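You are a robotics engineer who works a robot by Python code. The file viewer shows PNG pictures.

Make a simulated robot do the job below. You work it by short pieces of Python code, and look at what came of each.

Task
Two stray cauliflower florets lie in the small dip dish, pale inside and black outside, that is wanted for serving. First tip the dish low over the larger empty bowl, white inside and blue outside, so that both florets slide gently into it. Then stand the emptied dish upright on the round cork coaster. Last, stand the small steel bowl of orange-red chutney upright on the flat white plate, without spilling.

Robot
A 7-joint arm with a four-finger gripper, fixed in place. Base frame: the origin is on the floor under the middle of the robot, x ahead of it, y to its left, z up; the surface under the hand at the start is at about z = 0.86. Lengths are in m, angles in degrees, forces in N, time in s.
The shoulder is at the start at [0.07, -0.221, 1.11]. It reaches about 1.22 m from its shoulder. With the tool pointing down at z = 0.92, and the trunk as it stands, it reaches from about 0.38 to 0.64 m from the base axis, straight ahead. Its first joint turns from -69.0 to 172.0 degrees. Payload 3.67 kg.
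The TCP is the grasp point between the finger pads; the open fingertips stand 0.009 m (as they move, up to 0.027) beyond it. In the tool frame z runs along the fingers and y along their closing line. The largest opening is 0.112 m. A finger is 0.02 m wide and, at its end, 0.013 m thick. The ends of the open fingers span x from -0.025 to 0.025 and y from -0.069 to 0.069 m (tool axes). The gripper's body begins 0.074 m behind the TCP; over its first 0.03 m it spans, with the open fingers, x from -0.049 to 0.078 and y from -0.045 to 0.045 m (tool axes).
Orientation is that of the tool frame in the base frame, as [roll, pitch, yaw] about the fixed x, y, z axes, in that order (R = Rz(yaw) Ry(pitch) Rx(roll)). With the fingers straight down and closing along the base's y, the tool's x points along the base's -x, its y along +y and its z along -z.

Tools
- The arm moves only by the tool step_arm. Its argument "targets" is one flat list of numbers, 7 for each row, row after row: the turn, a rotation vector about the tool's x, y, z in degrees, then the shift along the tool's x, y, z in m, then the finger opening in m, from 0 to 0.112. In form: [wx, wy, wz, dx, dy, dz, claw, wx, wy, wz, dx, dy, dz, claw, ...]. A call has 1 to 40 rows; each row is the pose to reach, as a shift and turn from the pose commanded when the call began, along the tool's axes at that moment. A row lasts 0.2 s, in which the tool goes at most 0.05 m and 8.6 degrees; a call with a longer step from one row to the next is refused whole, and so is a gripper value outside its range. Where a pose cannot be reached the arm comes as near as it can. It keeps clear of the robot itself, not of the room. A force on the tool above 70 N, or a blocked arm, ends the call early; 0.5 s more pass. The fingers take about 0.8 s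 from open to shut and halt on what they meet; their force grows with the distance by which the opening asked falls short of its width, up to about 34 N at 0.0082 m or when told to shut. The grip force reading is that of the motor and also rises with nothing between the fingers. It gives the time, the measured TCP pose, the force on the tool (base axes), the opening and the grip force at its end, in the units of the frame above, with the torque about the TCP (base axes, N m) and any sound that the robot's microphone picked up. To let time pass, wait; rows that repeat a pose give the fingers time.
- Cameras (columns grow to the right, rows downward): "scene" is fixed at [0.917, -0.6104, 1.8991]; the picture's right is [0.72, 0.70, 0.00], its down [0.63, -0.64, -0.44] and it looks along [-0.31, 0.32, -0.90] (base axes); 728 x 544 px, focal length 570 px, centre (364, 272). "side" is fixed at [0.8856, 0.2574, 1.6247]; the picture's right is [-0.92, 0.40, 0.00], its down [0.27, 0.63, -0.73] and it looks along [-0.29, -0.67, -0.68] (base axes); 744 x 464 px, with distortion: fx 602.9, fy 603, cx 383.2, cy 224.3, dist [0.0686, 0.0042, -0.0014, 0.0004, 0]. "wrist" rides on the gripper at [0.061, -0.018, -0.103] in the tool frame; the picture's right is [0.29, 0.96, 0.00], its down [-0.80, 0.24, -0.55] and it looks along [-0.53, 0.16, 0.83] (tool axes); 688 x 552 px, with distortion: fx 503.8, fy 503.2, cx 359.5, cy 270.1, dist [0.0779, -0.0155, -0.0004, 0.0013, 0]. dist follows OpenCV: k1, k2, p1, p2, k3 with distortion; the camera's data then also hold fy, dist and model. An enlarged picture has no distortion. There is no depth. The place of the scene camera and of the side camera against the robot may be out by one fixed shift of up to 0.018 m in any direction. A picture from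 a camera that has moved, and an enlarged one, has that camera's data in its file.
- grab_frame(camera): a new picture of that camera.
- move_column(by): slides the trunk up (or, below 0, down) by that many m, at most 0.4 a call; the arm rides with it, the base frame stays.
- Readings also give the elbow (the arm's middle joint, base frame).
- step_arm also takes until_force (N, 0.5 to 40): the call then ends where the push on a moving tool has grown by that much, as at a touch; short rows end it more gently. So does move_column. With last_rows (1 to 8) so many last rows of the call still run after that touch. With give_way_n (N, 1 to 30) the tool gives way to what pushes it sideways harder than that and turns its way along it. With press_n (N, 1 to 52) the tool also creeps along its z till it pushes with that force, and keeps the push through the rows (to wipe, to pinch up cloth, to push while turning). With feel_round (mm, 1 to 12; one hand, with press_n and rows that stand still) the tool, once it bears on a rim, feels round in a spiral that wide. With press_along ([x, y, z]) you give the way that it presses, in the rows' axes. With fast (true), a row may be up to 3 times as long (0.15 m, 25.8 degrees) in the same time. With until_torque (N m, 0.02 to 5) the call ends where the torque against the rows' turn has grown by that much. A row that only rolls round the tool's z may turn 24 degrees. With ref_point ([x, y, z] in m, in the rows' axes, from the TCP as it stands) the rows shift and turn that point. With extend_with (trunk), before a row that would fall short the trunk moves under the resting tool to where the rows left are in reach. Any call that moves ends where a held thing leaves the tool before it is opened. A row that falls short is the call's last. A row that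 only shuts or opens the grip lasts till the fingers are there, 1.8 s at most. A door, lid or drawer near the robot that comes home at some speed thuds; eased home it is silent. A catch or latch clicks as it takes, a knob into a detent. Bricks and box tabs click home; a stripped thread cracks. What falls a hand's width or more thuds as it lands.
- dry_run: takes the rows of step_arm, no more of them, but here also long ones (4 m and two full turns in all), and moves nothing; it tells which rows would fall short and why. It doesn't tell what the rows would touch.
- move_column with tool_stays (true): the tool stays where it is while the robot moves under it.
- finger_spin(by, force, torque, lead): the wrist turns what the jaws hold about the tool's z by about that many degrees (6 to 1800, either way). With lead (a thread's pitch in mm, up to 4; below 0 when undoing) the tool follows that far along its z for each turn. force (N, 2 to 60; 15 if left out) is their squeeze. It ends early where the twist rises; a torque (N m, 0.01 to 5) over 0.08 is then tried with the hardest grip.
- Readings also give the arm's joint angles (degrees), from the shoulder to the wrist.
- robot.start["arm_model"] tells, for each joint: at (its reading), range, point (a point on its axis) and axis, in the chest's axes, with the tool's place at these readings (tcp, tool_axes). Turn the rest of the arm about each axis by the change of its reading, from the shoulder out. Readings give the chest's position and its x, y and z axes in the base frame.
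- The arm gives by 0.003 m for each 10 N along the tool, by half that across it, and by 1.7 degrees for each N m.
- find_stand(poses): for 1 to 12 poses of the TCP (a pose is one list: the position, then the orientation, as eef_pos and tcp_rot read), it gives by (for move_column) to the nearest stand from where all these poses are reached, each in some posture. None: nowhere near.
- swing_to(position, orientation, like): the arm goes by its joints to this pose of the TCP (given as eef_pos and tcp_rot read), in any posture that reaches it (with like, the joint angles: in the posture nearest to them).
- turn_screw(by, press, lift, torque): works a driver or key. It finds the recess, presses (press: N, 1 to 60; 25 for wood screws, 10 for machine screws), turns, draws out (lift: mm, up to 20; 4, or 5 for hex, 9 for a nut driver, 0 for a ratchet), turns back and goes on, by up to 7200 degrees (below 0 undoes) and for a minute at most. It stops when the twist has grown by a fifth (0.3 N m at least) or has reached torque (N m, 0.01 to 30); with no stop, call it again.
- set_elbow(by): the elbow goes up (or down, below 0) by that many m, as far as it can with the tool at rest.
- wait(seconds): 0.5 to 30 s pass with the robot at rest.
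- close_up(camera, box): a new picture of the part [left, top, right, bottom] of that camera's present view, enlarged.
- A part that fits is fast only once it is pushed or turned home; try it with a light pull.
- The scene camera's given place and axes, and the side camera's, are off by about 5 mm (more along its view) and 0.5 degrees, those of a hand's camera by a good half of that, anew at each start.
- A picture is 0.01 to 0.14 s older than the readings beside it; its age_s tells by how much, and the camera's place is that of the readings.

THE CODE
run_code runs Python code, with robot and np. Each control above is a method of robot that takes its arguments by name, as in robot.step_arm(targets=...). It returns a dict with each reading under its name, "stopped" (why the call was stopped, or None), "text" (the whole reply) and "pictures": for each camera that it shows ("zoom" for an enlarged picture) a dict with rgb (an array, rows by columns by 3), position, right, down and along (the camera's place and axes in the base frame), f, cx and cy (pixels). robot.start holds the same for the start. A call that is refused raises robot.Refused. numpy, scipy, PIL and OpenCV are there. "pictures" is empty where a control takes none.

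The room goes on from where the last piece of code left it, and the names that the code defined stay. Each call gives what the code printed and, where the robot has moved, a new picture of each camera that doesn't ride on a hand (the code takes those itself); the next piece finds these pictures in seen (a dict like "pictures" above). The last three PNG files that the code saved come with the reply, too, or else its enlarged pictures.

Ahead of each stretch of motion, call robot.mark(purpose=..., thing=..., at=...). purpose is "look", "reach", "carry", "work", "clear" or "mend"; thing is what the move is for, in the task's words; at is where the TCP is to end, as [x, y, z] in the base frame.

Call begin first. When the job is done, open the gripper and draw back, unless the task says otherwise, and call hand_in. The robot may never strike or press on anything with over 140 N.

Request:
begin()

```text
The code runs in /workdir/runs/start0.
t: 0.0
eef_pos: [0.61, -0.4098, 1.2431]
tcp_rot: [-179.9, 0.0, -179.9]
wrist_force: [-0.6, 0.6, -0.2]
ft_torque: [-0.02, 0.0, 0.02]
width: 0.112
grip_force: 0.1
joint angles: [169.6, -2.8, -24.1, 104.2, 7.3, -67.5, -26.1]
elbow: [0.1978, -0.2089, 1.6139]
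trunk travel left (down, up): [-0.558, 0.282]
chest position: [0.0017, -0.0003, 1.1104]
chest axes: [[1.0, -0.0002, -0.0001], [0.0002, 1.0, 0.0003], [0.0001, -0.0003, 1.0]]
at 0 s; pictures: scene, side
```

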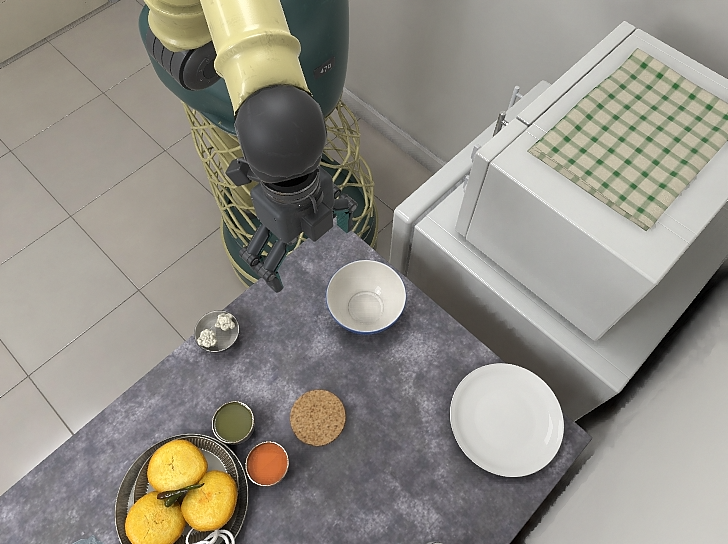

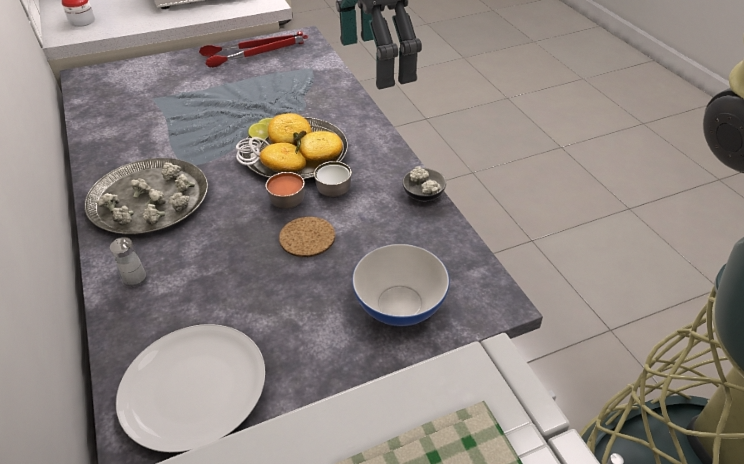

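```python
from PIL import Image
import json
print({k:(v if k not in ('pictures',) else None) for k,v in robot.start.items()})
P0=robot.start['pictures']
for k,v in P0.items():
    print(k,{a:b for a,b in v.items() if a!='rgb'})
z1=robot.close_up(camera='scene',box=[180,295,260,365])
z2=robot.close_up(camera='side',box=[385,150,465,220])
w=robot.grab_frame(camera='wrist')
for i,z in enumerate([z1,z2,w]):
    for k,v in z['pictures'].items():
        print(k,{a:b for a,b in v.items() if a!='rgb'},v['rgb'].shape)
        Image.fromarray(v['rgb']).save(f'a{i}.png')
```

```text
{'stopped': None, 'text': 't: 0.0\neef_pos: [0.61, -0.4098, 1.2431]\ntcp_rot: [-179.9, 0.0, -179.9]\nwrist_force: [-0.6, 0.6, -0.2]\nft_torque: [-0.02, 0.0, 0.02]\nwidth: 0.112\ngrip_force: 0.1\njoint angles: [169.6, -2.8, -24.1, 104.2, 7.3, -67.5, -26.1]\nelbow: [0.1978, -0.2089, 1.6139]\ntrunk travel left (down, up): [-0.558, 0.282]\nchest position: [0.0017, -0.0003, 1.1104]\nchest axes: [[1.0, -0.0002, -0.0001], [0.0002, 1.0, 0.0003], [0.0001, -0.0003, 1.0]]', 't': 0.0, 'eef_pos': [0.61, -0.4098, 1.2431], 'tcp_rot': [-179.9, 0.0, -179.9], 'wrist_force': [-0.6, 0.6, -0.2], 'ft_torque': [-0.02, 0.0, 0.02], 'width': 0.112, 'grip_force': 0.1, 'joint angles': [169.6, -2.8, -24.1, 104.2, 7.3, -67.5, -26.1], 'elbow': [0.1978, -0.2089, 1.6139], 'trunk travel left (down, up)': [-0.558, 0.282], 'chest position': [0.0017, -0.0003, 1.1104], 'chest axes': [[1.0, -0.0002, -0.0001], [0.0002, 1.0, 0.0003], [0.0001, -0.0003, 1.0]], 'pictures': None, 'arm_model': {'at': [169.6, -2.77, -24.1, 104.19, 7.28, -67.55, -26.14], 'range': [[-66.0, 170.0], [-23.0, 147.0], [-147.0, 147.0], [2.0, 144.0], [-164.0, 164.0], [-115.0, 115.0], [-172.0, 172.0]], 'point': [[0.0699, -0.1358, 0.0001], [0.0699, -0.2211, 0.0002], [0.098,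 -0.2135, 0.1534], [0.1966, -0.2107, 0.5057], [0.3385, -0.2752, 0.4806], [0.6093, -0.4082, 0.3561], [0.6093, -0.4082, 0.3011]], 'axis': [[0.0, -1.0, 0.0003], [0.9836, -0.0001, -0.1805], [0.1803, 0.0487, 0.9824], [0.3937, 0.9117, -0.1175], [0.8297, -0.4074, -0.3816], [-0.4407, -0.8977, 0.0003], [0.0002, -0.0004, -1.0]], 'slides': [False, False, False, False, False, False, False], 'tcp': [0.6093, -0.4083, 0.1346], 'tool_axes': [[-1.0, 0.0001, -0.0002], [0.0001, 1.0, -0.0004], [0.0002, -0.0004, -1.0]]}}
scene {'position': array([ 0.917 , -0.6104,  1.8991]), 'right': array([0.7166, 0.6975, 0.    ]), 'down': array([ 0.6261, -0.6433, -0.4406]), 'along': array([-0.3073,  0.3158, -0.8977]), 'f': 570.2, 'cx': 364.0, 'cy': 272.0, 'age_s': 0.069}
wrist {'position': array([ 0.5491, -0.4268,  1.3456]), 'right': array([-2.874e-01,  9.578e-01,  8.000e-04]), 'down': array([0.798 , 0.239 , 0.5533]), 'along': array([ 0.5298,  0.1596, -0.833 ]), 'f': 503.8, 'cx': 359.5, 'cy': 270.1, 'fy': 503.2, 'dist': array([ 0.0779, -0.0155, -0.0004,  0.0013,  0.    ]), 'model': 'radial', 'age_s': 0.037}
side {'position': array([0.8856, 0.2574, 1.6247]), 'right': array([-0.9185,  0.3953,  0.    ]), 'down': array([ 0.2701,  0.6276, -0.7302]), 'along': array([-0.2887, -0.6707, -0.6833]), 'f': 602.9, 'cx': 383.2, 'cy': 224.3, 'fy': 603.0, 'dist': array([ 0.0686,  0.0042, -0.0014,  0.0004,  0.    ]), 'model': 'radial', 'age_s': 0.046}
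zoom {'position': array([ 0.917 , -0.6104,  1.8991]), 'right': array([0.7166, 0.6975, 0.    ]), 'down': array([ 0.6261, -0.6433, -0.4406]), 'along': array([-0.3073,  0.3158, -0.8977]), 'f': 4431.5, 'cx': 1483.1, 'cy': -178.7, 'age_s': 0.069} (544, 728, 3)
zoom {'position': array([0.8856, 0.2574, 1.6247]), 'right': array([-0.9185,  0.3953,  0.    ]), 'down': array([ 0.2701,  0.6276, -0.7302]), 'along': array([-0.2887, -0.6707, -0.6833]), 'f': 3982.6, 'cx': 96.2, 'cy': 490.1, 'age_s': 0.046} (462, 744, 3)
wrist {'position': array([ 0.5491, -0.4268,  1.3456]), 'right': array([-2.874e-01,  9.578e-01,  8.000e-04]), 'down': array([0.798 , 0.239 , 0.5533]), 'along': array([ 0.5298,  0.1596, -0.833 ]), 'f': 503.8, 'cx': 359.5, 'cy': 270.1, 'fy': 503.2, 'dist': array([ 0.0779, -0.0155, -0.0004,  0.0013,  0.    ]), 'model': 'radial', 'age_s': 0.037} (552, 688, 3)
at 0 s; pictures: a0.png, a1.png, a2.png
```

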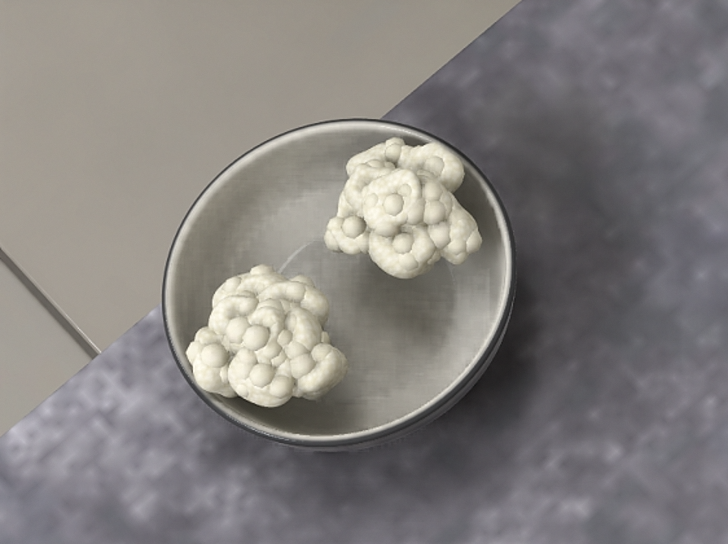

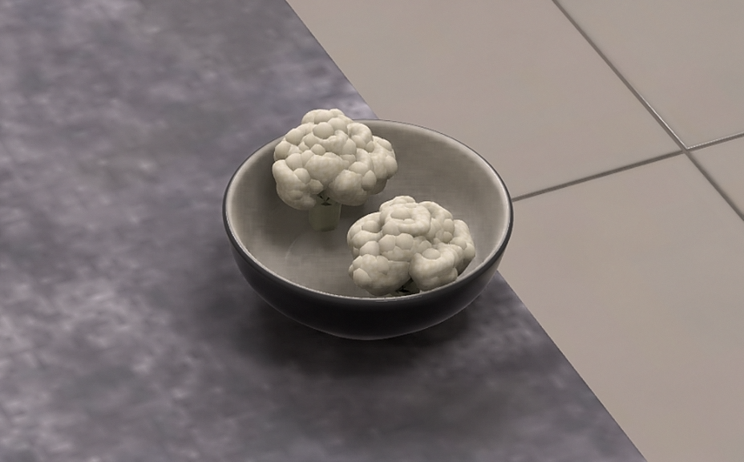

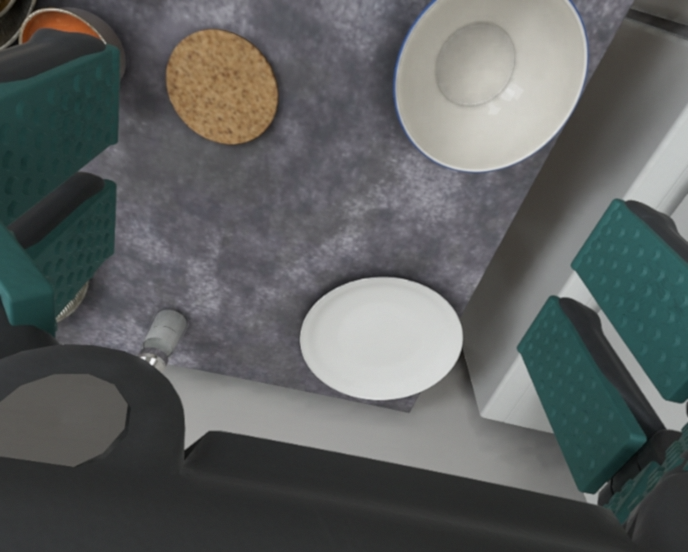

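```python
import cv2
Z={}
def cu(name,cam,box):
    r=robot.close_up(camera=cam,box=box)['pictures']['zoom']
    Z[name]=r
    Image.fromarray(r['rgb']).save(name+'.png')
    return r
Z['dish_sc']=z1['pictures']['zoom'];Z['dish_si']=z2['pictures']['zoom'];Z['w0']=w['pictures']['wrist']
cu('ch_sc','scene',[200,390,320,495]);cu('ch_si','side',[250,150,365,220]);cu('grip_sc','scene',[215,150,375,300])
```

```text
at 0 s; pictures: ch_sc.png, ch_si.png, grip_sc.png
```

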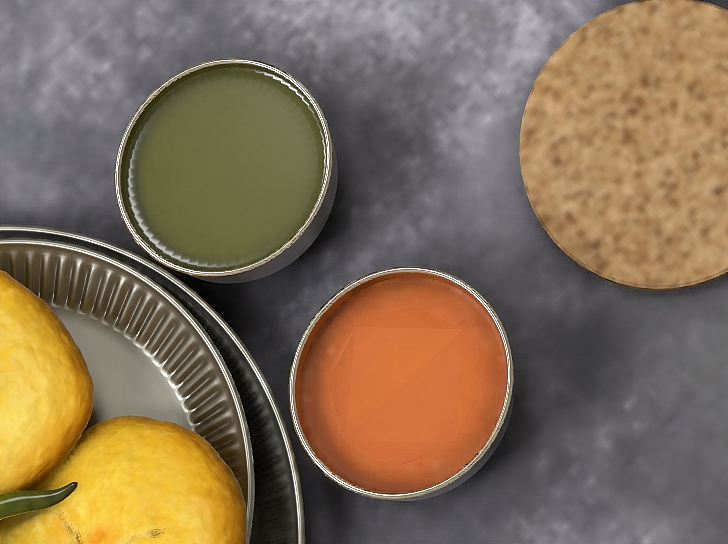

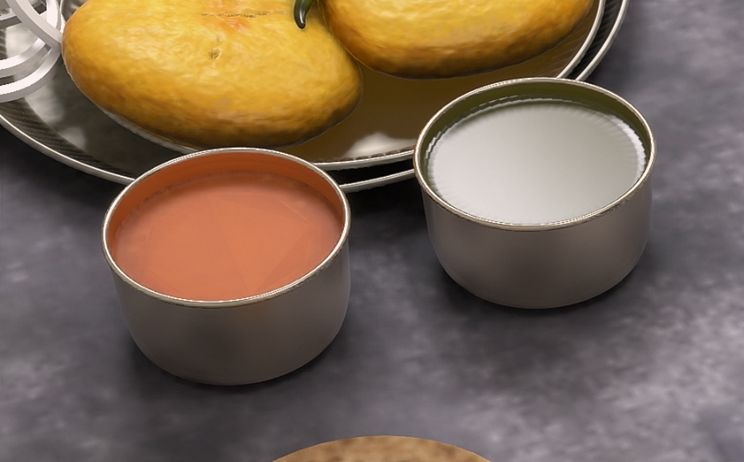

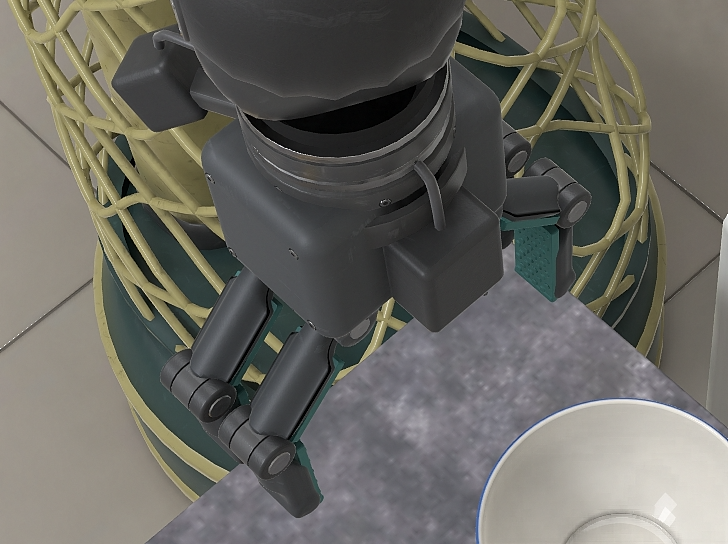

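```python
cu('bowl_sc','scene',[310,250,425,345]);cu('bowl_si','side',[335,235,470,335]);cu('grip_si','side',[310,0,450,100])
```

```text
at 0 s; pictures: bowl_sc.png, bowl_si.png, grip_si.png
```

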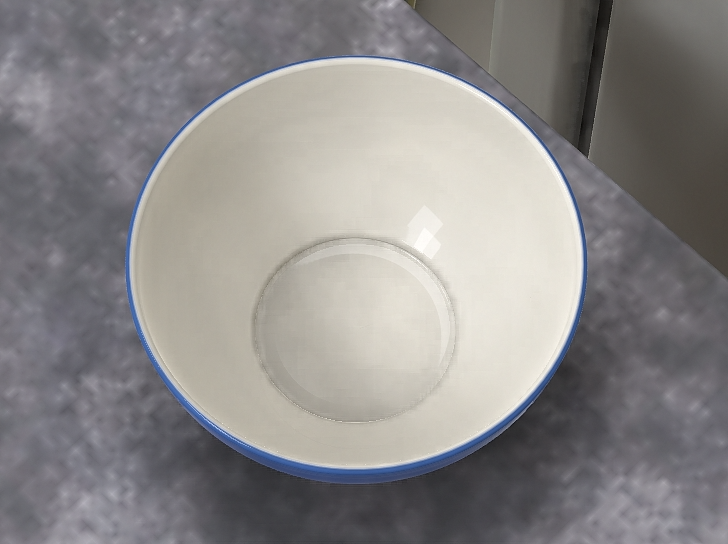

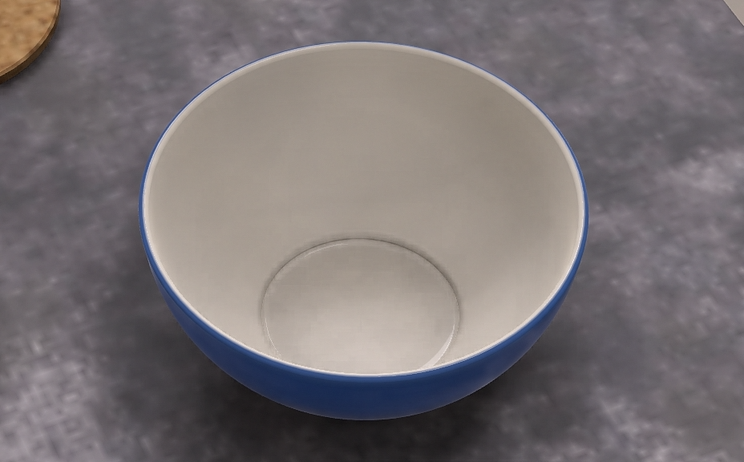

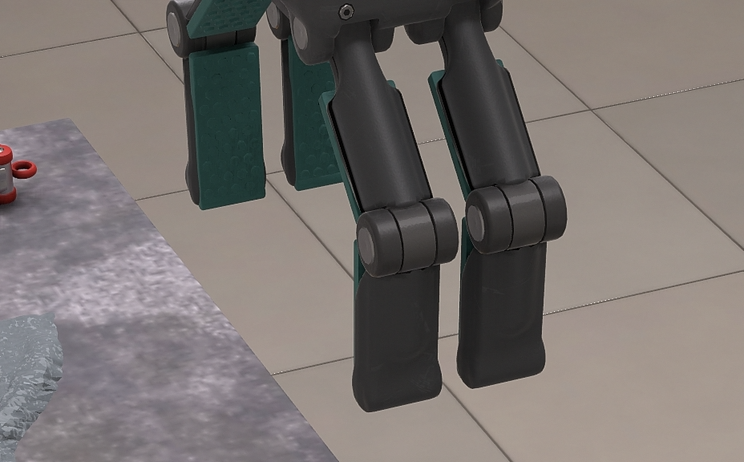

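```python
cu('co_sc','scene',[280,380,360,455]);cu('co_si','side',[265,205,350,265]);cu('pl_sc','scene',[435,355,580,485]);cu('pl_si','side',[100,315,285,460])
```

```text
at 0 s; pictures: co_si.png, pl_sc.png, pl_si.png
```

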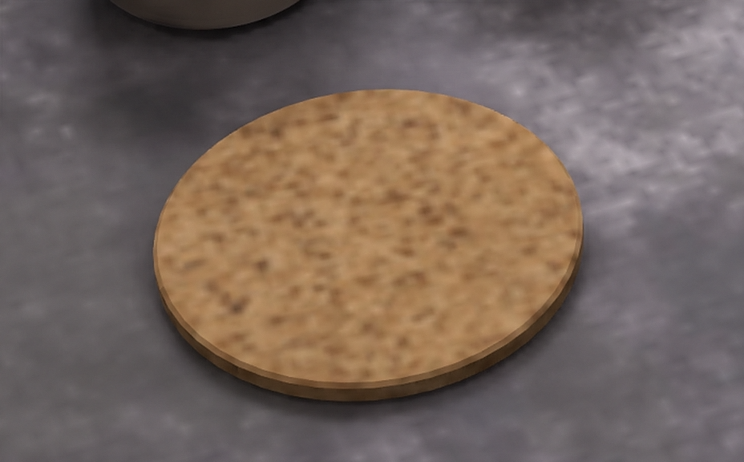

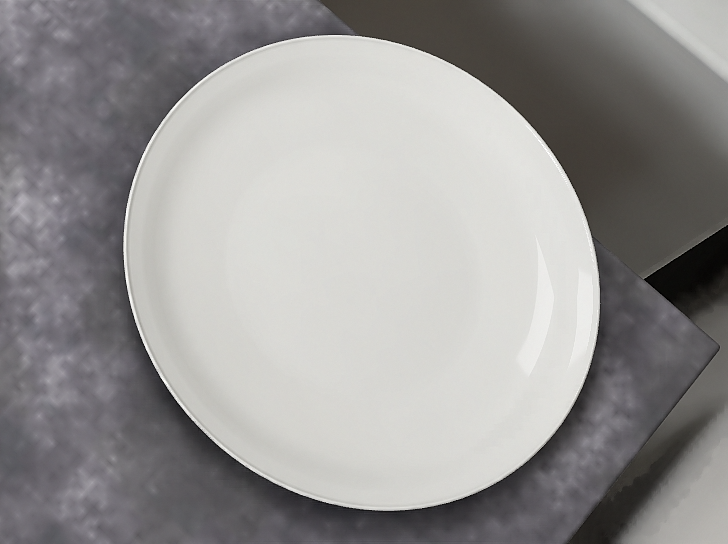

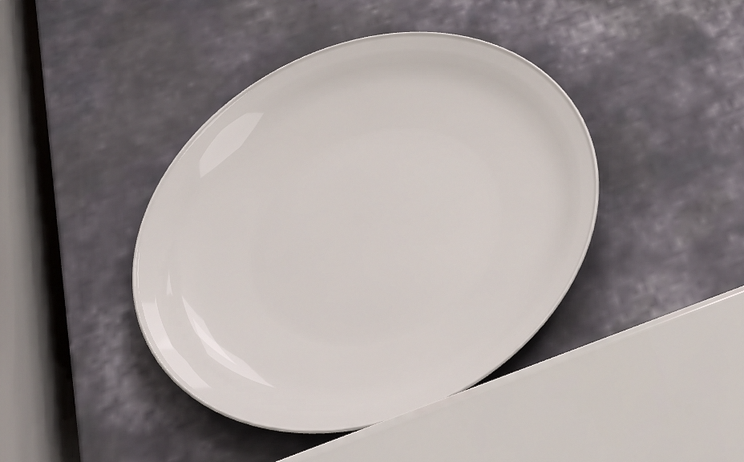

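```python
from scipy.optimize import least_squares
from scipy.spatial.transform import Rotation as Rot
def ray(c,uv):
    uv=np.atleast_2d(np.array(uv,float))
    fy=c.get('fy',c['f'])
    if c.get('dist') is not None:
        K=np.array([[c['f'],0,c['cx']],[0,fy,c['cy']],[0,0,1]])
        n=cv2.undistortPoints(uv.reshape(-1,1,2),K,np.array(c['dist'])).reshape(-1,2)
    else:
        n=np.c_[(uv[:,0]-c['cx'])/c['f'],(uv[:,1]-c['cy'])/fy]
    d=n[:,:1]*np.array(c['right'])+n[:,1:]*np.array(c['down'])+np.array(c['along'])
    return d/np.linalg.norm(d,axis=1,keepdims=True)
def proj(c,P,off=0):
    P=np.atleast_2d(np.array(P,float))-np.array(c['position'])-off
    X=np.c_[P@c['right'],P@c['down'],P@c['along']]
    fy=c.get('fy',c['f'])
    if c.get('dist') is not None:
        K=np.array([[c['f'],0,c['cx']],[0,fy,c['cy']],[0,0,1]])
        return cv2.projectPoints(X,np.zeros(3),np.zeros(3),K,np.array(c['dist']))[0].reshape(-1,2)
    return np.c_[c['cx']+c['f']*X[:,0]/X[:,2],c['cy']+fy*X[:,1]/X[:,2]]
def onz(c,uv,z,off=0):
    d=ray(c,uv);p=np.array(c['position'])+off
    return p+d*((z-p[2])/d[:,2:3])
def tri(obs):
    A=np.zeros((3,3));b=np.zeros(3)
    for c,uv in obs:
        d=ray(c,uv)[0];M=np.eye(3)-np.outer(d,d);A+=M;b+=M@c['position']
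    p=np.linalg.solve(A,b)
    return p,[np.linalg.norm(np.cross(p-c['position'],ray(c,uv)[0])) for c,uv in obs]
def circ2(P):
    A=np.c_[2*P[:,:2],np.ones(len(P))];s=np.linalg.lstsq(A,(P[:,:2]**2).sum(1),rcond=None)[0]
    r=np.sqrt(s[2]+s[0]**2+s[1]**2)
    return np.array([s[0],s[1],r,np.std(np.linalg.norm(P[:,:2]-s[:2],axis=1)-r)])
def fitcirc(obs,z0=0.9):
    c0=circ2(onz(obs[0][0],obs[0][1],z0))
    def f(x):
        return np.concatenate([np.linalg.norm(onz(c,uv,x[2])[:,:2]-x[:2],axis=1)-x[3] for c,uv in obs])
    s=least_squares(f,[c0[0],c0[1],z0,c0[2]])
    return s.x,np.std(s.fun)
np.set_printoptions(precision=4,suppress=True,linewidth=150)
E={}
E['dish_sc']=[(163,295),(175,238),(215,180),(280,135),(355,118),(420,131),(480,175),(514,255),(500,335),(450,402),(390,434),(320,446),(250,429),(190,378)]
E['dish_si']=[(223,210),(235,172),(265,144),(380,120),(440,133),(490,165),(513,210),(500,254),(450,289),(370,304),(290,290),(240,255)]
E['ch_sc']=[(290,390),(305,333),(350,285),(412,268),(470,287),(505,335),(513,375),(497,435),(450,483),(392,499),(335,481),(300,440)]
E['ch_si']=[(102,235),(115,200),(160,166),(238,148),(300,159),(340,188),(351,217),(335,256),(290,288),(215,307),(150,295),(113,267)]
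E['gr_sc']=[(115,178),(130,125),(175,78),(237,59),(295,80),(325,120),(332,160),(317,215),(270,261),(210,277),(155,259),(124,220)]
E['gr_si']=[(414,160),(425,128),(470,93),(535,77),(600,88),(640,115),(656,150),(640,190),(600,218),(535,231),(470,219),(428,192)]
E['bowl_sc']=[(125,268),(145,180),(200,110),(280,67),(357,55),(440,70),(520,118),(570,185),(587,265),(568,345),(515,415),(440,460),(357,473),(270,458),(195,412),(143,345)]
E['bowl_si']=[(139,212),(155,147),(205,90),(280,52),(358,41),(440,53),(520,93),(572,150),(589,210),(572,275),(520,335),(445,371),(368,381),(285,369),(210,332),(157,275)]
E['co_si']=[(156,247),(175,188),(230,135),(300,102),(385,89),(470,102),(540,140),(582,220),(560,285),(500,342),(430,374),(345,385),(260,372),(190,325)]
E['pl_sc']=[(123,245),(140,160),(200,80),(270,43),(335,35),(420,51),(510,105),(575,190),(600,295),(580,390),(520,465),(450,503),(385,511),(300,494),(210,438),(148,350)]
E['pl_si']=[(132,280),(155,190),(220,108),(320,50),(420,31),(500,46),(570,97),(599,185),(578,275),(520,350),(310,433),(225,416),(160,365)]
Z['gr_sc']=Z['ch_sc'];Z['gr_si']=Z['ch_si']
C={}
for n in ['dish','ch','gr','bowl','pl']:
    C[n],e=fitcirc([(Z[n+'_sc'],E[n+'_sc']),(Z[n+'_si'],E[n+'_si'])])
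    print(n,C[n],e,[circ2(onz(Z[n+s],E[n+s],C[n][2])) for s in ('_sc','_si')])
Image.fromarray(Z['co_sc']['rgb']).save('co_sc.png')
cu('co_w','wrist',[150,15,300,155]);cu('bowl_w','wrist',[380,0,610,185]);
```

```text
dish [ 0.4605 -0.5365  0.8957  0.042 ] 0.0015473490521810314 [array([ 0.4624, -0.5367,  0.0418,  0.0005]), array([ 0.4584, -0.5363,  0.0423,  0.0004])]
ch [ 0.7071 -0.6282  0.9008  0.0359] 0.0008821824557963671 [array([ 0.7084, -0.6283,  0.0358,  0.0001]), array([ 0.706 , -0.6282,  0.036 ,  0.0003])]
gr [ 0.6133 -0.6239  0.9015  0.036 ] 0.0011312908243639778 [array([ 0.6149, -0.6241,  0.0358,  0.0002]), array([ 0.6119, -0.6238,  0.0362,  0.0005])]
bowl [ 0.6188 -0.3011  0.9311  0.0745] 0.0019706510877731133 [array([ 0.6216, -0.3012,  0.0742,  0.0003]), array([ 0.6161, -0.3008,  0.0747,  0.0003])]
pl [ 0.9468 -0.2817  0.8794  0.1   ] 0.0018751896629689451 [array([ 0.9491, -0.2814,  0.0997,  0.0004]), array([ 0.9441, -0.2817,  0.1004,  0.0003])]
at 0 s; pictures: co_sc.png, co_w.png, bowl_w.png
```

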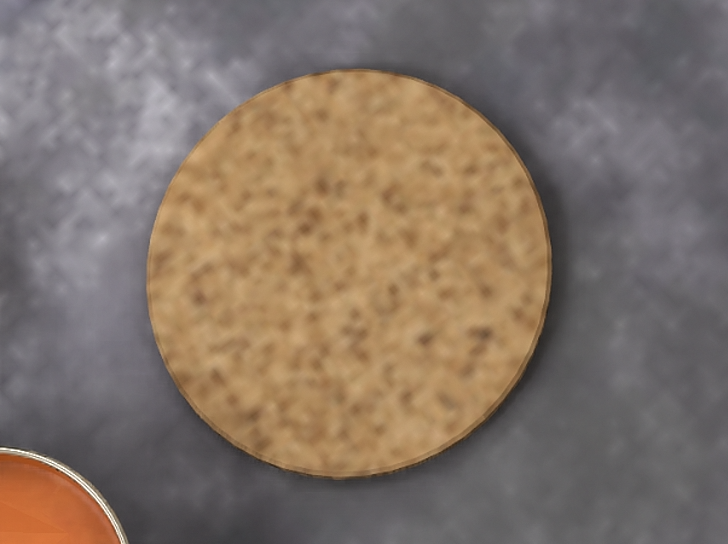

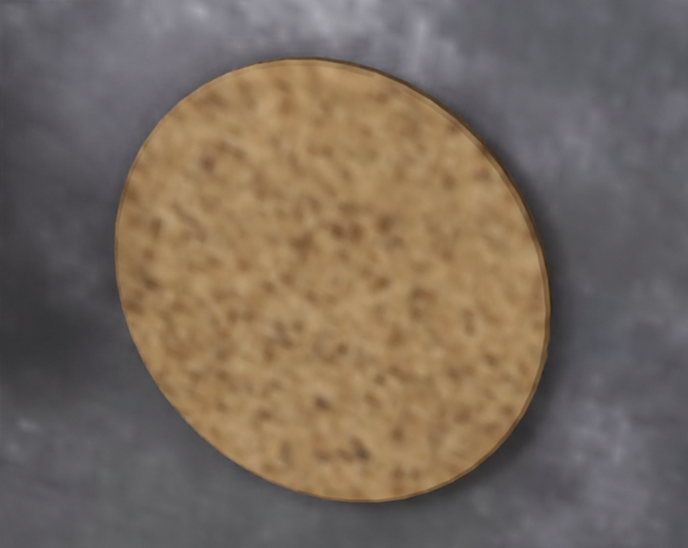

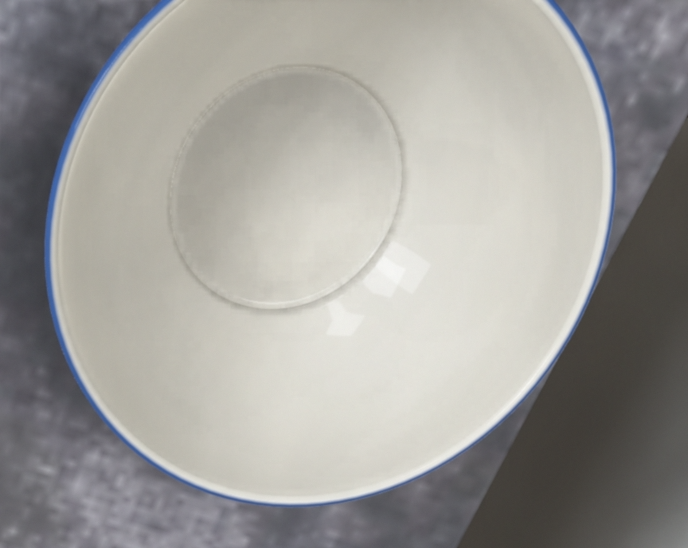

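```python
E['co_sc']=[(147,280),(165,195),(220,120),(290,79),(355,69),(440,87),(510,145),(551,260),(532,355),(480,425),(410,466),(340,477),(255,458),(180,390)]
E['co_w']=[(115,250),(130,172),(180,101),(240,68),(305,58),(390,75),(470,127),(530,215),(550,310),(530,405),(470,473),(365,502),(270,482),(190,425),(135,340)]
E['bowl_w']=[(45,250),(60,155),(100,72),(160,2),(560,2),(600,75),(616,170),(600,275),(550,370),(470,450),(380,493),(290,507),(200,490),(120,440),(65,355)]
C['co'],e=fitcirc([(Z['co_sc'],E['co_sc']),(Z['co_si'],E['co_si'])]);print(C['co'],e)
for n in ['co','bowl']:
    for dz in [-0.015,-0.01,-0.005,0,0.005,0.01,0.015]:
        print(n,dz,circ2(onz(Z[n+'_w'],E[n+'_w'],C[n][2]+dz)),C[n])
def state(r):
    return np.array(r['eef_pos']),Rot.from_euler('xyz',r['tcp_rot'],degrees=True).as_matrix()
p0,R0=state(robot.start)
pts=np.array([[x,y,0.009] for y in (-0.069,-0.056,0.056,0.069) for x in (-0.025,-0.005,0.005,0.025)])
W=p0+pts@R0.T
def overlay(c,Ps,name,off=0,col=(255,0,0),r=2):
    im=np.ascontiguousarray(c['rgb']).copy()
    for uv in proj(c,Ps,off):
        cv2.circle(im,(int(round(uv[0])),int(round(uv[1]))),r,col,-1)
    Image.fromarray(im).save(name)
overlay(Z['grip_si'],W,'o1.png');overlay(Z['grip_sc'],W,'o2.png')
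cu('pl_w','wrist',[285,265,480,415]);
```

```text
[ 0.7051 -0.5127  0.8685  0.0497] 0.0013873152844675258
co -0.015 [ 0.7052 -0.5132  0.0512  0.0002] [ 0.7051 -0.5127  0.8685  0.0497]
co -0.01 [ 0.7036 -0.5123  0.0507  0.0002] [ 0.7051 -0.5127  0.8685  0.0497]
co -0.005 [ 0.7021 -0.5114  0.0502  0.0002] [ 0.7051 -0.5127  0.8685  0.0497]
co 0 [ 0.7005 -0.5106  0.0497  0.0002] [ 0.7051 -0.5127  0.8685  0.0497]
co 0.005 [ 0.6989 -0.5097  0.0491  0.0002] [ 0.7051 -0.5127  0.8685  0.0497]
co 0.01 [ 0.6973 -0.5088  0.0486  0.0002] [ 0.7051 -0.5127  0.8685  0.0497]
co 0.015 [ 0.6957 -0.5079  0.0481  0.0002] [ 0.7051 -0.5127  0.8685  0.0497]
bowl -0.015 [ 0.6176 -0.2967  0.0769  0.0002] [ 0.6188 -0.3011  0.9311  0.0745]
bowl -0.01 [ 0.6168 -0.2982  0.076   0.0002] [ 0.6188 -0.3011  0.9311  0.0745]
bowl -0.005 [ 0.616  -0.2998  0.0751  0.0002] [ 0.6188 -0.3011  0.9311  0.0745]
bowl 0 [ 0.6152 -0.3013  0.0742  0.0002] [ 0.6188 -0.3011  0.9311  0.0745]
bowl 0.005 [ 0.6144 -0.3028  0.0733  0.0002] [ 0.6188 -0.3011  0.9311  0.0745]
bowl 0.01 [ 0.6136 -0.3043  0.0724  0.0002] [ 0.6188 -0.3011  0.9311  0.0745]
bowl 0.015 [ 0.6128 -0.3058  0.0715  0.0002] [ 0.6188 -0.3011  0.9311  0.0745]
at 0 s; pictures: o1.png, o2.png, pl_w.png
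```

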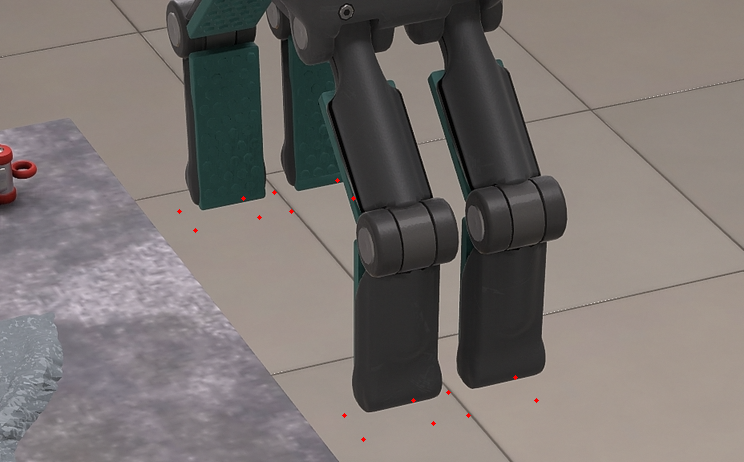

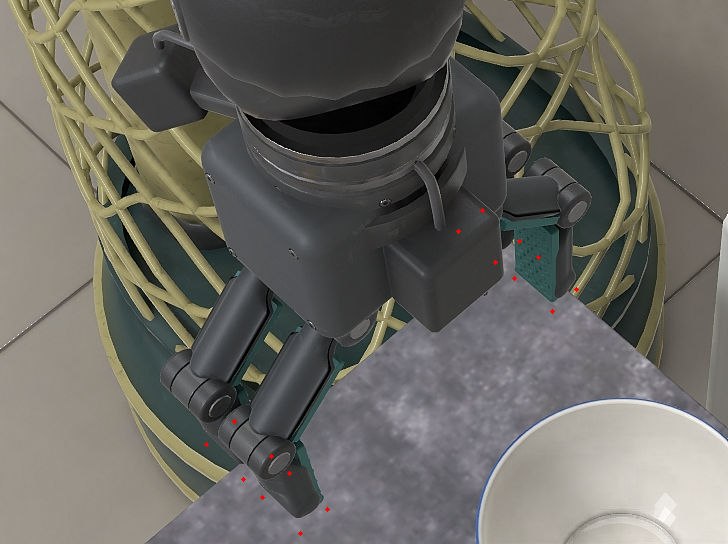

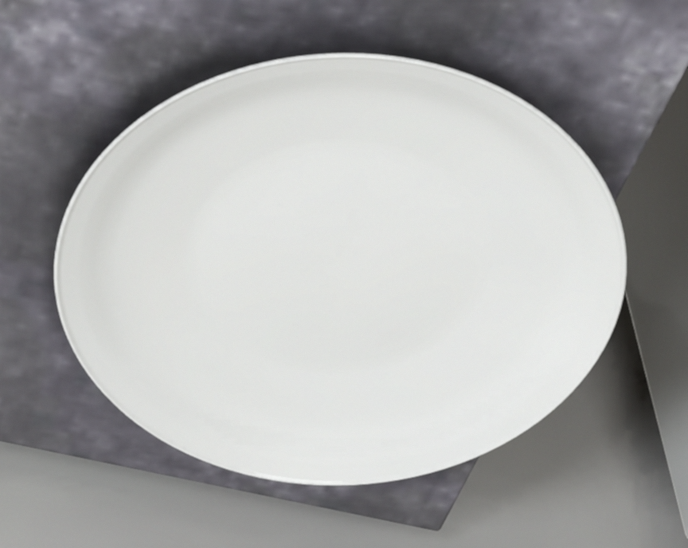

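```python
E['pl_w']=[(53,272),(75,190),(150,110),(250,65),(355,52),(460,70),(560,127),(615,200),(627,265),(600,355),(530,428),(440,473),(335,486),(230,471),(130,416),(72,345)]
print(circ2(onz(Z['pl_w'],E['pl_w'],C['pl'][2])),C['pl'])
cu('tr_sc','scene',[100,395,300,544]);cu('tr_si','side',[225,105,385,215]);cu('fr_sc','scene',[370,10,728,440])
```

```text
[ 0.9421 -0.2807  0.0992  0.0006] [ 0.9468 -0.2817  0.8794  0.1   ]
at 0 s; pictures: tr_sc.png, tr_si.png, fr_sc.png
```

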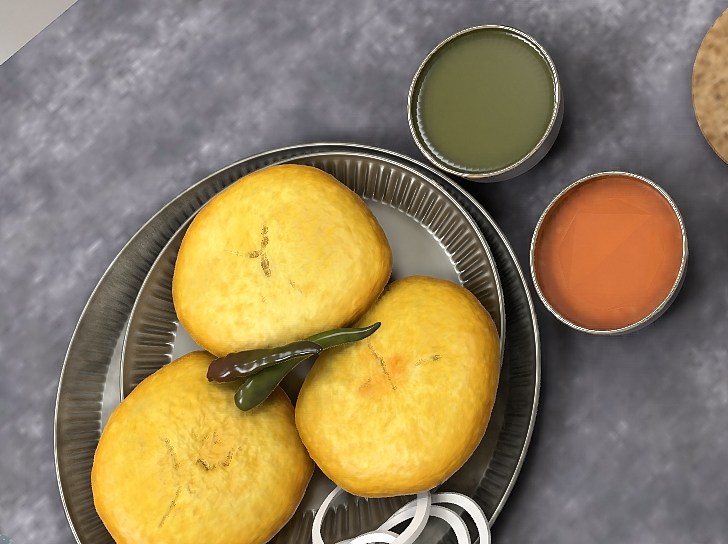

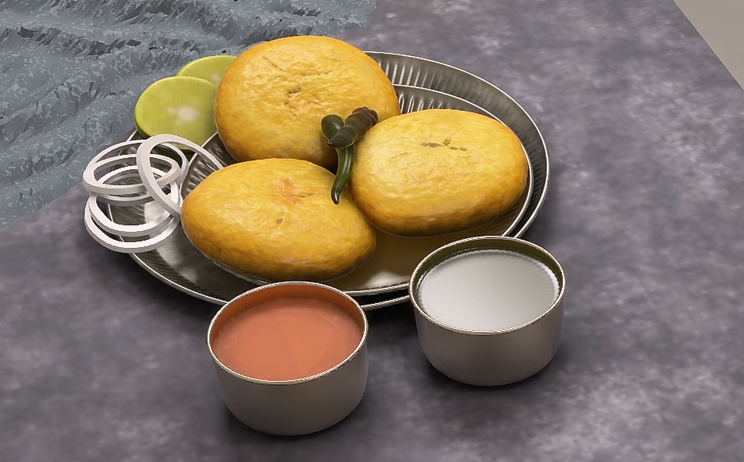

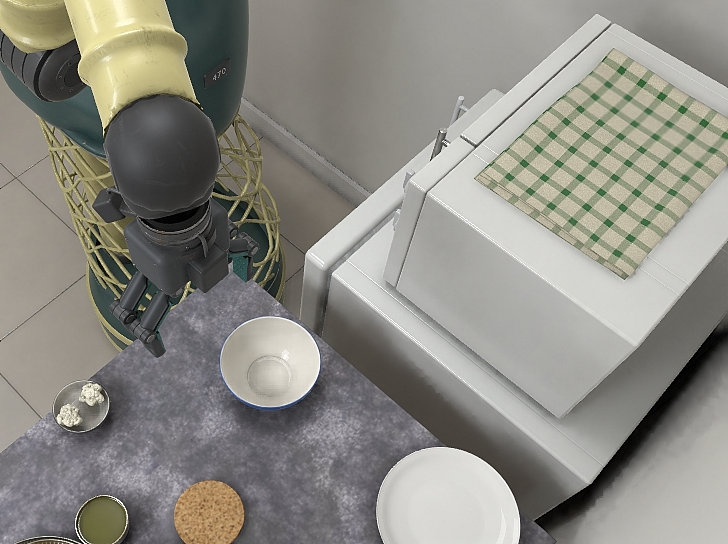

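```python
sc,si=P0['scene'],P0['side']
print('mw corner',tri([(sc,(477,153)),(si,(503,334))]))
print('mw seam',tri([(sc,(490,163)),(si,(480,342))]))
print('towel',tri([(sc,(527,151)),(si,(484,402))]))
print('counter corner',tri([(sc,(591,437)),(Z['w0'],(410,411))]))
zt=tri([(sc,(490,163)),(si,(480,342))])[0][2]
print('mw back',onz(sc,[(655,284)],zt))
for z in (0.95,1.0,1.05,1.1): print(z,'mw base',onz(sc,[(465,238),(595,341)],z).ravel(),'fridge',onz(sc,[(395,210),(620,392)],z).ravel())
print('counter',onz(si,[(541,317),(318,27),(61,72),(97,460)],0.862))
E['tr_sc']=[(55,430),(75,325),(130,240),(210,176),(325,143),(400,155),(480,205),(525,280),(541,360),(525,455),(495,515)]
E['tr_si']=[(400,52),(470,72),(525,110),(550,165),(535,215),(400,303),(365,309),(215,303),(165,282),(135,260)]
print('tray',fitcirc([(Z['tr_sc'],E['tr_sc']),(Z['tr_si'],E['tr_si'])]))
E['tr2_sc']=[(121,380),(135,305),(165,245),(330,152),(400,166),(460,208),(495,270),(506,335)]
E['tr2_si']=[(410,86),(470,102),(532,175),(520,220),(400,289),(355,294)]
print('tray2',fitcirc([(Z['tr_sc'],E['tr2_sc']),(Z['tr_si'],E['tr2_si'])]))
print('onion',tri([(Z['tr_sc'],(455,495)),(Z['tr_si'],(140,248))]), onz(Z['tr_sc'],[(430,495),(460,495),(490,530)],0.89),onz(Z['tr_si'],[(85,215),(105,243),(140,251)],0.885))
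print('bun',onz(Z['tr_sc'],[(470,295),(499,350),(490,420)],0.90))
print('flor1',tri([(Z['dish_sc'],(255,335)),(Z['dish_si'],(325,130))]),'flor2',tri([(Z['dish_sc'],(393,203)),(Z['dish_si'],(405,212))]))
def ring(c,r,z,n=90):
    t=np.linspace(0,2*np.pi,n,endpoint=False);return np.c_[c[0]+r*np.cos(t),c[1]+r*np.sin(t),np.full(n,z)]
E['bb_sc']=[(253,330),(275,273),(355,237),(430,270),(457,325),(430,390),(355,423),(280,393)]
E['bb_si']=[(261,312),(285,264),(358,238),(430,261),(460,310),(445,352),(275,350)]
print('bowl bottom',fitcirc([(Z['bowl_sc'],E['bb_sc']),(Z['bowl_si'],E['bb_si'])]))
cd=circ2(onz(Z['dish_si'],E['dish_si'],C['dish'][2]))
overlay(Z['dish_si'],np.vstack([ring(cd,r,C['dish'][2]-h) for r,h in [(0.042,0),(0.040,0.01),(0.035,0.02),(0.027,0.029),(0.021,0.034)]]),'o1.png',r=1)
cb=circ2(onz(Z['bowl_si'],E['bowl_si'],C['bowl'][2]))
overlay(Z['bowl_si'],np.vstack([ring(cb,r,C['bowl'][2]-h) for r,h in [(0.0745,0),(0.071,0.02),(0.061,0.04),(0.049,0.055),(0.036,0.068)]]),'o2.png',r=1)
cc=circ2(onz(Z['ch_si'],E['ch_si'],C['ch'][2]))
overlay(Z['ch_si'],np.vstack([ring(cc,r,C['ch'][2]-h) for r,h in [(0.036,0),(0.034,0.008),(0.034,0.03),(0.029,0.039)]]),'o3.png',r=1)
```

```text
mw corner (array([ 0.6273, -0.0394,  1.1185]), [np.float64(0.0028610562762197583), np.float64(0.002861056276219592)])
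mw seam (array([ 0.655 , -0.0399,  1.1184]), [np.float64(0.003996877942916736), np.float64(0.0039968779429167345)])
towel (array([0.6859, 0.0212, 1.1212]), [np.float64(0.0033154144849515867), np.float64(0.003315414484951716)])
counter corner (array([ 1.0804, -0.1914,  0.8466]), [np.float64(0.0007285797636033671), np.float64(0.0007285797636034016)])
mw back [[ 0.9786 -0.0438  1.1184]]
0.95 mw base [ 0.6799 -0.0901  0.95    0.9757 -0.0909  0.95  ] fridge [ 0.5413 -0.1372  0.95    1.0571 -0.1374  0.95  ]
1.0 mw base [ 0.6924 -0.1175  1.      0.9726 -0.1183  1.    ] fridge [ 0.5611 -0.1621  1.      1.0497 -0.1623  1.    ]
1.05 mw base [ 0.7049 -0.1449  1.05    0.9695 -0.1457  1.05  ] fridge [ 0.5809 -0.1871  1.05    1.0423 -0.1873  1.05  ]
1.1 mw base [ 0.7174 -0.1723  1.1     0.9664 -0.173   1.1   ] fridge [ 0.6006 -0.212   1.1     1.035  -0.2122  1.1   ]
counter [[ 0.419  -0.1953  0.862 ]
 [ 0.4113 -1.3078  0.862 ]
 [ 1.0741 -1.3055  0.862 ]
 [ 1.0762 -0.2293  0.862 ]]
tray (array([ 0.6465, -0.7678,  0.8782,  0.1105]), np.float64(0.0010017638336251202))
tray2 (array([ 0.6379, -0.7519,  0.88  ,  0.0879]), np.float64(0.0008326080314851382))
onion (array([ 0.7402, -0.7459,  0.879 ]), [np.float64(0.007250172377181208), np.float64(0.007250172377180862)]) [[ 0.7269 -0.7523  0.89  ]
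 [ 0.7364 -0.743   0.89  ]
 [ 0.7567 -0.7428  0.89  ]] [[ 0.7667 -0.7724  0.885 ]
 [ 0.7631 -0.7466  0.885 ]
 [ 0.7493 -0.7338  0.885 ]]
bun [[ 0.6772 -0.6851  0.9   ]
 [ 0.7047 -0.6911  0.9   ]
 [ 0.7243 -0.7129  0.9   ]]
flor1 (array([ 0.4627, -0.5601,  0.9081]), [np.float64(0.0015889293113490312), np.float64(0.0015889293113490334)]) flor2 (array([ 0.4596, -0.516 ,  0.9088]), [np.float64(0.0024525829161430924), np.float64(0.00245258291614312)])
bowl bottom (array([ 0.6185, -0.3013,  0.8722,  0.0344]), np.float64(0.002220629776092237))
at 0 s; pictures: o1.png, o2.png, o3.png
```

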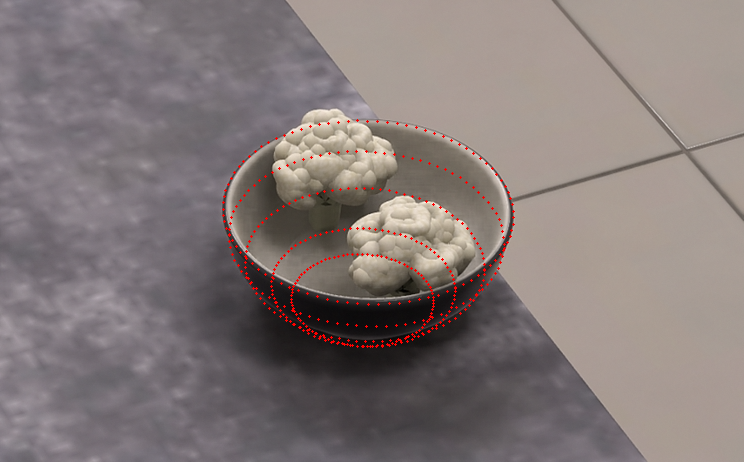

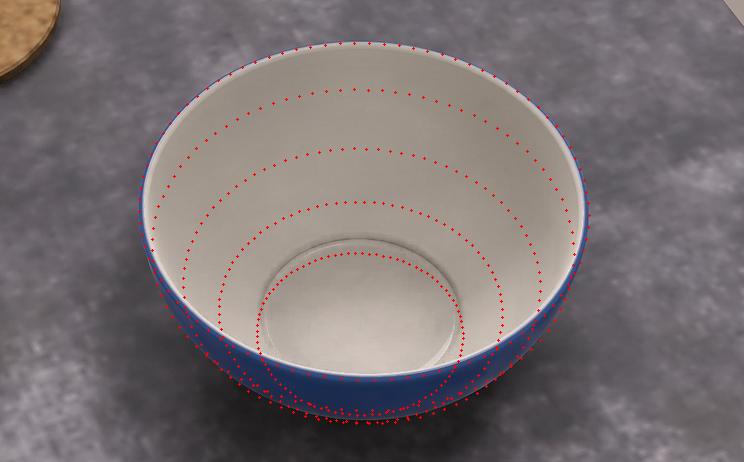

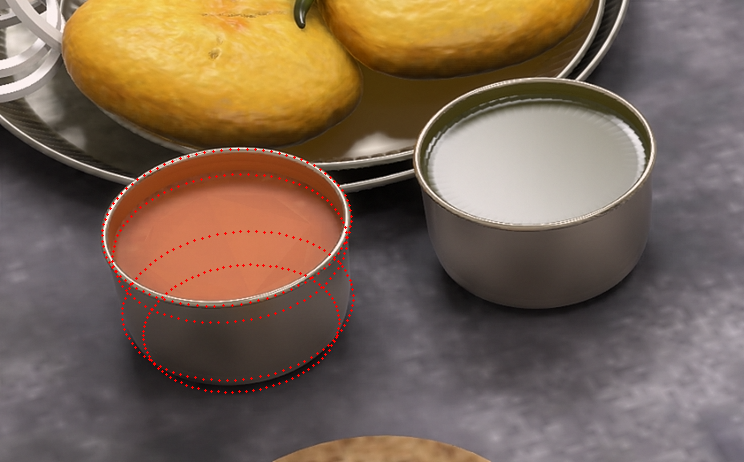

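```python
AM=robot.start['arm_model']
def fk(q,chest=np.array([0.0017,-0.0003,1.1104])):
    R=np.eye(3);t=np.zeros(3);pts=[];axs=[]
    for i in range(7):
        a=np.array(AM['axis'][i]);p=np.array(AM['point'][i])
        pts.append(R@p+t+chest);axs.append(R@a)
        Ri=Rot.from_rotvec(a*np.radians(q[i]-AM['at'][i])).as_matrix()
        t=t+R@(p-Ri@p);R=R@Ri
    return R@np.array(AM['tcp'])+t+chest,R@np.array(AM['tool_axes']).T,np.array(pts),np.array(axs)
RG=np.array(AM['range'])
def ik(q,p,R,chest=np.array([0.0017,-0.0003,1.1104])):
    q=np.array(q,float)
    for it in range(200):
        pp,RR,pts,ax=fk(q,chest)
        e=np.r_[p-pp,0.3*Rot.from_matrix(R@RR.T).as_rotvec()]
        if np.linalg.norm(e)<1e-4:break
        J=np.vstack([np.cross(ax,pp-pts).T,0.3*ax.T])
        dq=J.T@np.linalg.solve(J@J.T+1e-4*np.eye(6),e)
        q=np.clip(q+np.clip(np.degrees(dq),-3,3),RG[:,0],RG[:,1])
    return q,np.linalg.norm(e)
RD=np.diag([-1.,1,-1])
def ori(psi,al):
    # fingers point toward azimuth psi, al degrees off straight down
    return Rot.from_euler('z',psi,degrees=True).as_matrix()@Rot.from_euler('y',-al,degrees=True).as_matrix()@RD
def rpy(R): return Rot.from_matrix(R).as_euler('xyz',degrees=True)
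def rows_from(poses,pc,Rc):
    out=[]
    for p,R,w in poses:
        out+=list(np.degrees(Rot.from_matrix(Rc.T@R).as_rotvec()))+list(Rc.T@(p-pc))+[w]
    return [float(x) for x in out]
from scipy.spatial.transform import Slerp
def lin(a,b,n):
    s=Slerp([0,1],Rot.from_matrix([a[1],b[1]]))
    return [(a[0]+(b[0]-a[0])*t,s(t).as_matrix(),a[2]+(b[2]-a[2])*t) for t in np.linspace(0,1,n+1)[1:]]
q0=robot.start['joint angles']
for psig,psip in [(-35,-15),(-35,-45),(-55,-55),(-65,-65),(0,0),(20,30)]:
    K=[(p0,R0,.112),(np.array([0.44,-0.52,0.96]),ori(psig,45),.112),(np.array([0.4565,-0.536,0.896]),ori(psig,45),.112),(np.array([0.47,-0.52,0.98]),ori(psig,45),.112),(np.array([0.6,-0.3,0.98]),ori(psip,45),.112),(np.array([0.61,-0.3,0.96]),ori(psip,-15),.112),(np.array([0.615,-0.3,0.955]),ori(psip,-70),.112),(np.array([0.66,-0.42,1.0]),ori((psip-30)/2,0),.112),(np.array([0.70,-0.511,0.902]),ori(-30,45),.112)]
    q=q0;print('==',psig,psip)
    for a,b in zip(K[:-1],K[1:]):
        mx=0
        for p,R,_ in lin(a,b,12):
            q2,e=ik(q,p,R);mx=max(mx,np.abs(q2-q).max());q=q2
        print(np.round(q),round(e,4),round(mx,1),fk(q)[2][3])
    print(robot.dry_run(targets=rows_from(K[1:],p0,R0))['text'])
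```

```text
== -35 -15
[164.  10. -40. 144. -10.  36.   6.] 0.1037 61.2 [ 0.239  -0.3384  1.5902]
[153.  18. -37. 144.  -9.  45.   5.] 0.0555 0.9 [ 0.3177 -0.4008  1.5336]
[165.   9. -37. 144.  -7.  31.   6.] 0.063 1.2 [ 0.2347 -0.3209  1.5956]
[159.  -5.  -9. 144.   1.  28.  11.] 0.0009 2.6 [ 0.2876 -0.1797  1.5832]
[151.   6.  -6. 114.  -1. -51.   7.] 0.0 7.6 [ 0.3571 -0.2835  1.5423]
[ 127.   11.   -3.   90.    3. -107.    6.] 0.0 5.2 [ 0.4988 -0.323   1.3914]
[154.  11. -15. 111.  -5. -42.   8.] 0.0 6.4 [ 0.3239 -0.329   1.5538]
[142.   7. -23. 124.  -2.  26.  14.] 0.0 5.9 [ 0.4146 -0.2976  1.4957]
would fall short: row 1, 2, 3, 4 (row 1: joint 4 at its end (1 is at the shoulder); short by 0.088 m and 14.0 degrees; another posture of the arm reaches the last pose; with extend_with the robot looks for a place from which the rows are in reach)
== -35 -45
[164.  10. -40. 144. -10.  36.   6.] 0.1037 61.2 [ 0.239  -0.3384  1.5902]
[153.  18. -37. 144.  -9.  45.   5.] 0.0555 0.9 [ 0.3177 -0.4008  1.5336]
[165.   9. -37. 144.  -7.  31.   6.] 0.063 1.2 [ 0.2347 -0.3209  1.5956]
[158. -23.  -6. 139.  50.  15.   2.] 0.0001 14.5 [ 0.2882 -0.0218  1.5407]
[147. -10. -22. 116.  34. -55.   4.] 0.0 7.1 [ 0.3819 -0.1457  1.5225]
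[ 129.   11.  -15.   95.   28. -102.   11.] 0.0 4.3 [ 0.4875 -0.3259  1.4069]
[148.  -5. -28. 111.  26. -46.  -4.] 0.0 5.9 [ 0.3737 -0.1924  1.5344]
[147.  20. -15. 124.  21.  28. -19.] 0.0 6.8 [ 0.3672 -0.4083  1.4971]
would fall short: row 1, 2, 3, 4, 5 (row 1: joint 4 at its end (1 is at the shoulder); short by 0.088 m and 14.0 degrees; another posture of the arm reaches the last pose; with extend_with the robot looks for a place from which the rows are in reach)
== -55 -55
[164.  12. -29. 144.  30.  37.  -9.] 0.0885 11.1 [ 0.2419 -0.3429  1.588 ]
[154.  20. -27. 144.  26.  46.  -6.] 0.0425 0.9 [ 0.309  -0.4166  1.5316]
[164.   8. -28. 144.  35.  32. -11.] 0.0441 1.3 [ 0.2451 -0.3139  1.5933]
[157. -23.  -4. 136.  87.  17. -26.] 0.0001 9.3 [ 0.2919 -0.0207  1.5382]
[150.  42.  16. 117. 140.  56. -99.] 0.0 12.8 [ 0.2991 -0.5611  1.434 ]
[ 105.   65.   62.   98.  164.   88. -106.] 0.0001 11.1 [ 0.319  -0.6778  1.1578]
[130.  67.  54. 111. 104.  86. -99.] 0.0 5.4 [ 0.2613 -0.6888  1.242 ]
[127.  77.  43. 124.  43.  68. -92.] 0.0 6.0 [ 0.1977 -0.7236  1.1709]
would fall short: row 1, 2, 3, 4 (row 1: joint 1, 4 at its end (1 is at the shoulder); short by 0.08 m and 17.0 degrees; another posture of the arm reaches the last pose; with extend_with the robot looks for a place from which the rows are in reach)
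== -65 -65
[158.   2. -29. 144.  37.  31.   1.] 0.0657 9.9 [ 0.2981 -0.2559  1.5788]
[149.  10. -26. 144.  34.  40.   5.] 0.0214 0.9 [ 0.3638 -0.3276  1.529 ]
[158.  -2. -29. 144.  42.  25.  -1.] 0.02 1.4 [ 0.2993 -0.2202  1.5795]
[156. -19.  -1. 133. 107.  26. -38.] 0.0 13.7 [ 0.3032 -0.051   1.5454]
[152.  40.  12. 118. 144.  51. -93.] 0.0 6.1 [ 0.2933 -0.5463  1.4526]
[ 104.   69.   63.  101.  164.   80. -102.] 0.0001 12.5 [ 0.2843 -0.6959  1.1469]
[129.  67.  56. 111. 104.  87. -94.] 0.0 5.3 [ 0.2618 -0.6899  1.2371]
[125.  78.  44. 124.  43.  69. -93.] 0.0 5.9 [ 0.1971 -0.7241  1.1676]
would fall short: row 1, 2, 3, 4 (row 1: joint 4 at its end (1 is at the shoulder); short by 0.071 m and 16.0 degrees; another posture of the arm reaches the last pose; with extend_with the robot looks for a place from which the rows are in reach)
== 0 0
[ 162.   14.  -54.  144.  112.  -45. -161.] 0.0221 18.5 [ 0.2464 -0.3789  1.5757]
[ 153.   21.  -50.  142.  120.  -49. -169.] 0.0001 0.8 [ 0.3069 -0.4358  1.5234]
[ 163.   13.  -50.  143.  111.  -41. -155.] 0.0 1.3 [ 0.2364 -0.3619  1.5847]
[ 157.  -10.  -18.  144.  144.  -37. -147.] 0.0 3.3 [ 0.3058 -0.1393  1.569 ]
[ 150.   26.   10.  114.  147.   58. -158.] 0.0 12.6 [ 0.3412 -0.4434  1.4976]
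[ 126.   20.   13.   90.  164.  110. -167.] 0.0001 4.7 [ 0.4918 -0.3918  1.3676]
[ 157.   33.    2.  111.  139.   52. -149.] 0.0 5.5 [ 0.2748 -0.5062  1.497 ]
[ 129.  -14.  -40.  124.  145.  -35. -115.] 0.0 13.5 [ 0.4839 -0.1151  1.4113]
would fall short: row 1, 2, 4, 5 (row 1: joint 4 at its end (1 is at the shoulder); short by 0.046 m and 6.0 degrees; another posture of the arm reaches the last pose; with extend_with the robot looks for a place from which the rows are in reach)
== 20 30
[ 170.   23.  -55.  140.   84.  -39. -157.] 0.0001 13.8 [ 0.1734 -0.452   1.5668]
[ 165.   32.  -52.  136.   92.  -37. -167.] 0.0 0.9 [ 0.2028 -0.5203  1.5169]
[ 170.   21.  -51.  137.   83.  -39. -151.] 0.0001 1.4 [ 0.1793 -0.4337  1.5743]
[ 160.   12.  -19.  139.  109.  -32. -156.] 0.0 2.8 [ 0.2736 -0.3381  1.5767]
[144. -23. -24. 116.  28. -52. -63.] 0.0001 13.5 [ 0.381  -0.032   1.4849]
[125. -23. -22.  95.  -9. -93. -38.] 0.0001 5.0 [ 0.4869 -0.0305  1.3612]
[150.  -2. -25. 111.  20. -44. -36.] 0.0 4.9 [ 0.363  -0.2195  1.5428]
[148.  26. -12. 124.  28.  31. -31.] 0.0 7.1 [ 0.3471 -0.4529  1.4877]
would fall short: row 5 (row 5: the arm would meet the robot's body; short by 0.01 m and 26.0 degrees; another posture of the arm reaches the last pose; with extend_with the robot looks for a place from which the rows are in reach)
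at 0 s; pictures: scene, side
```

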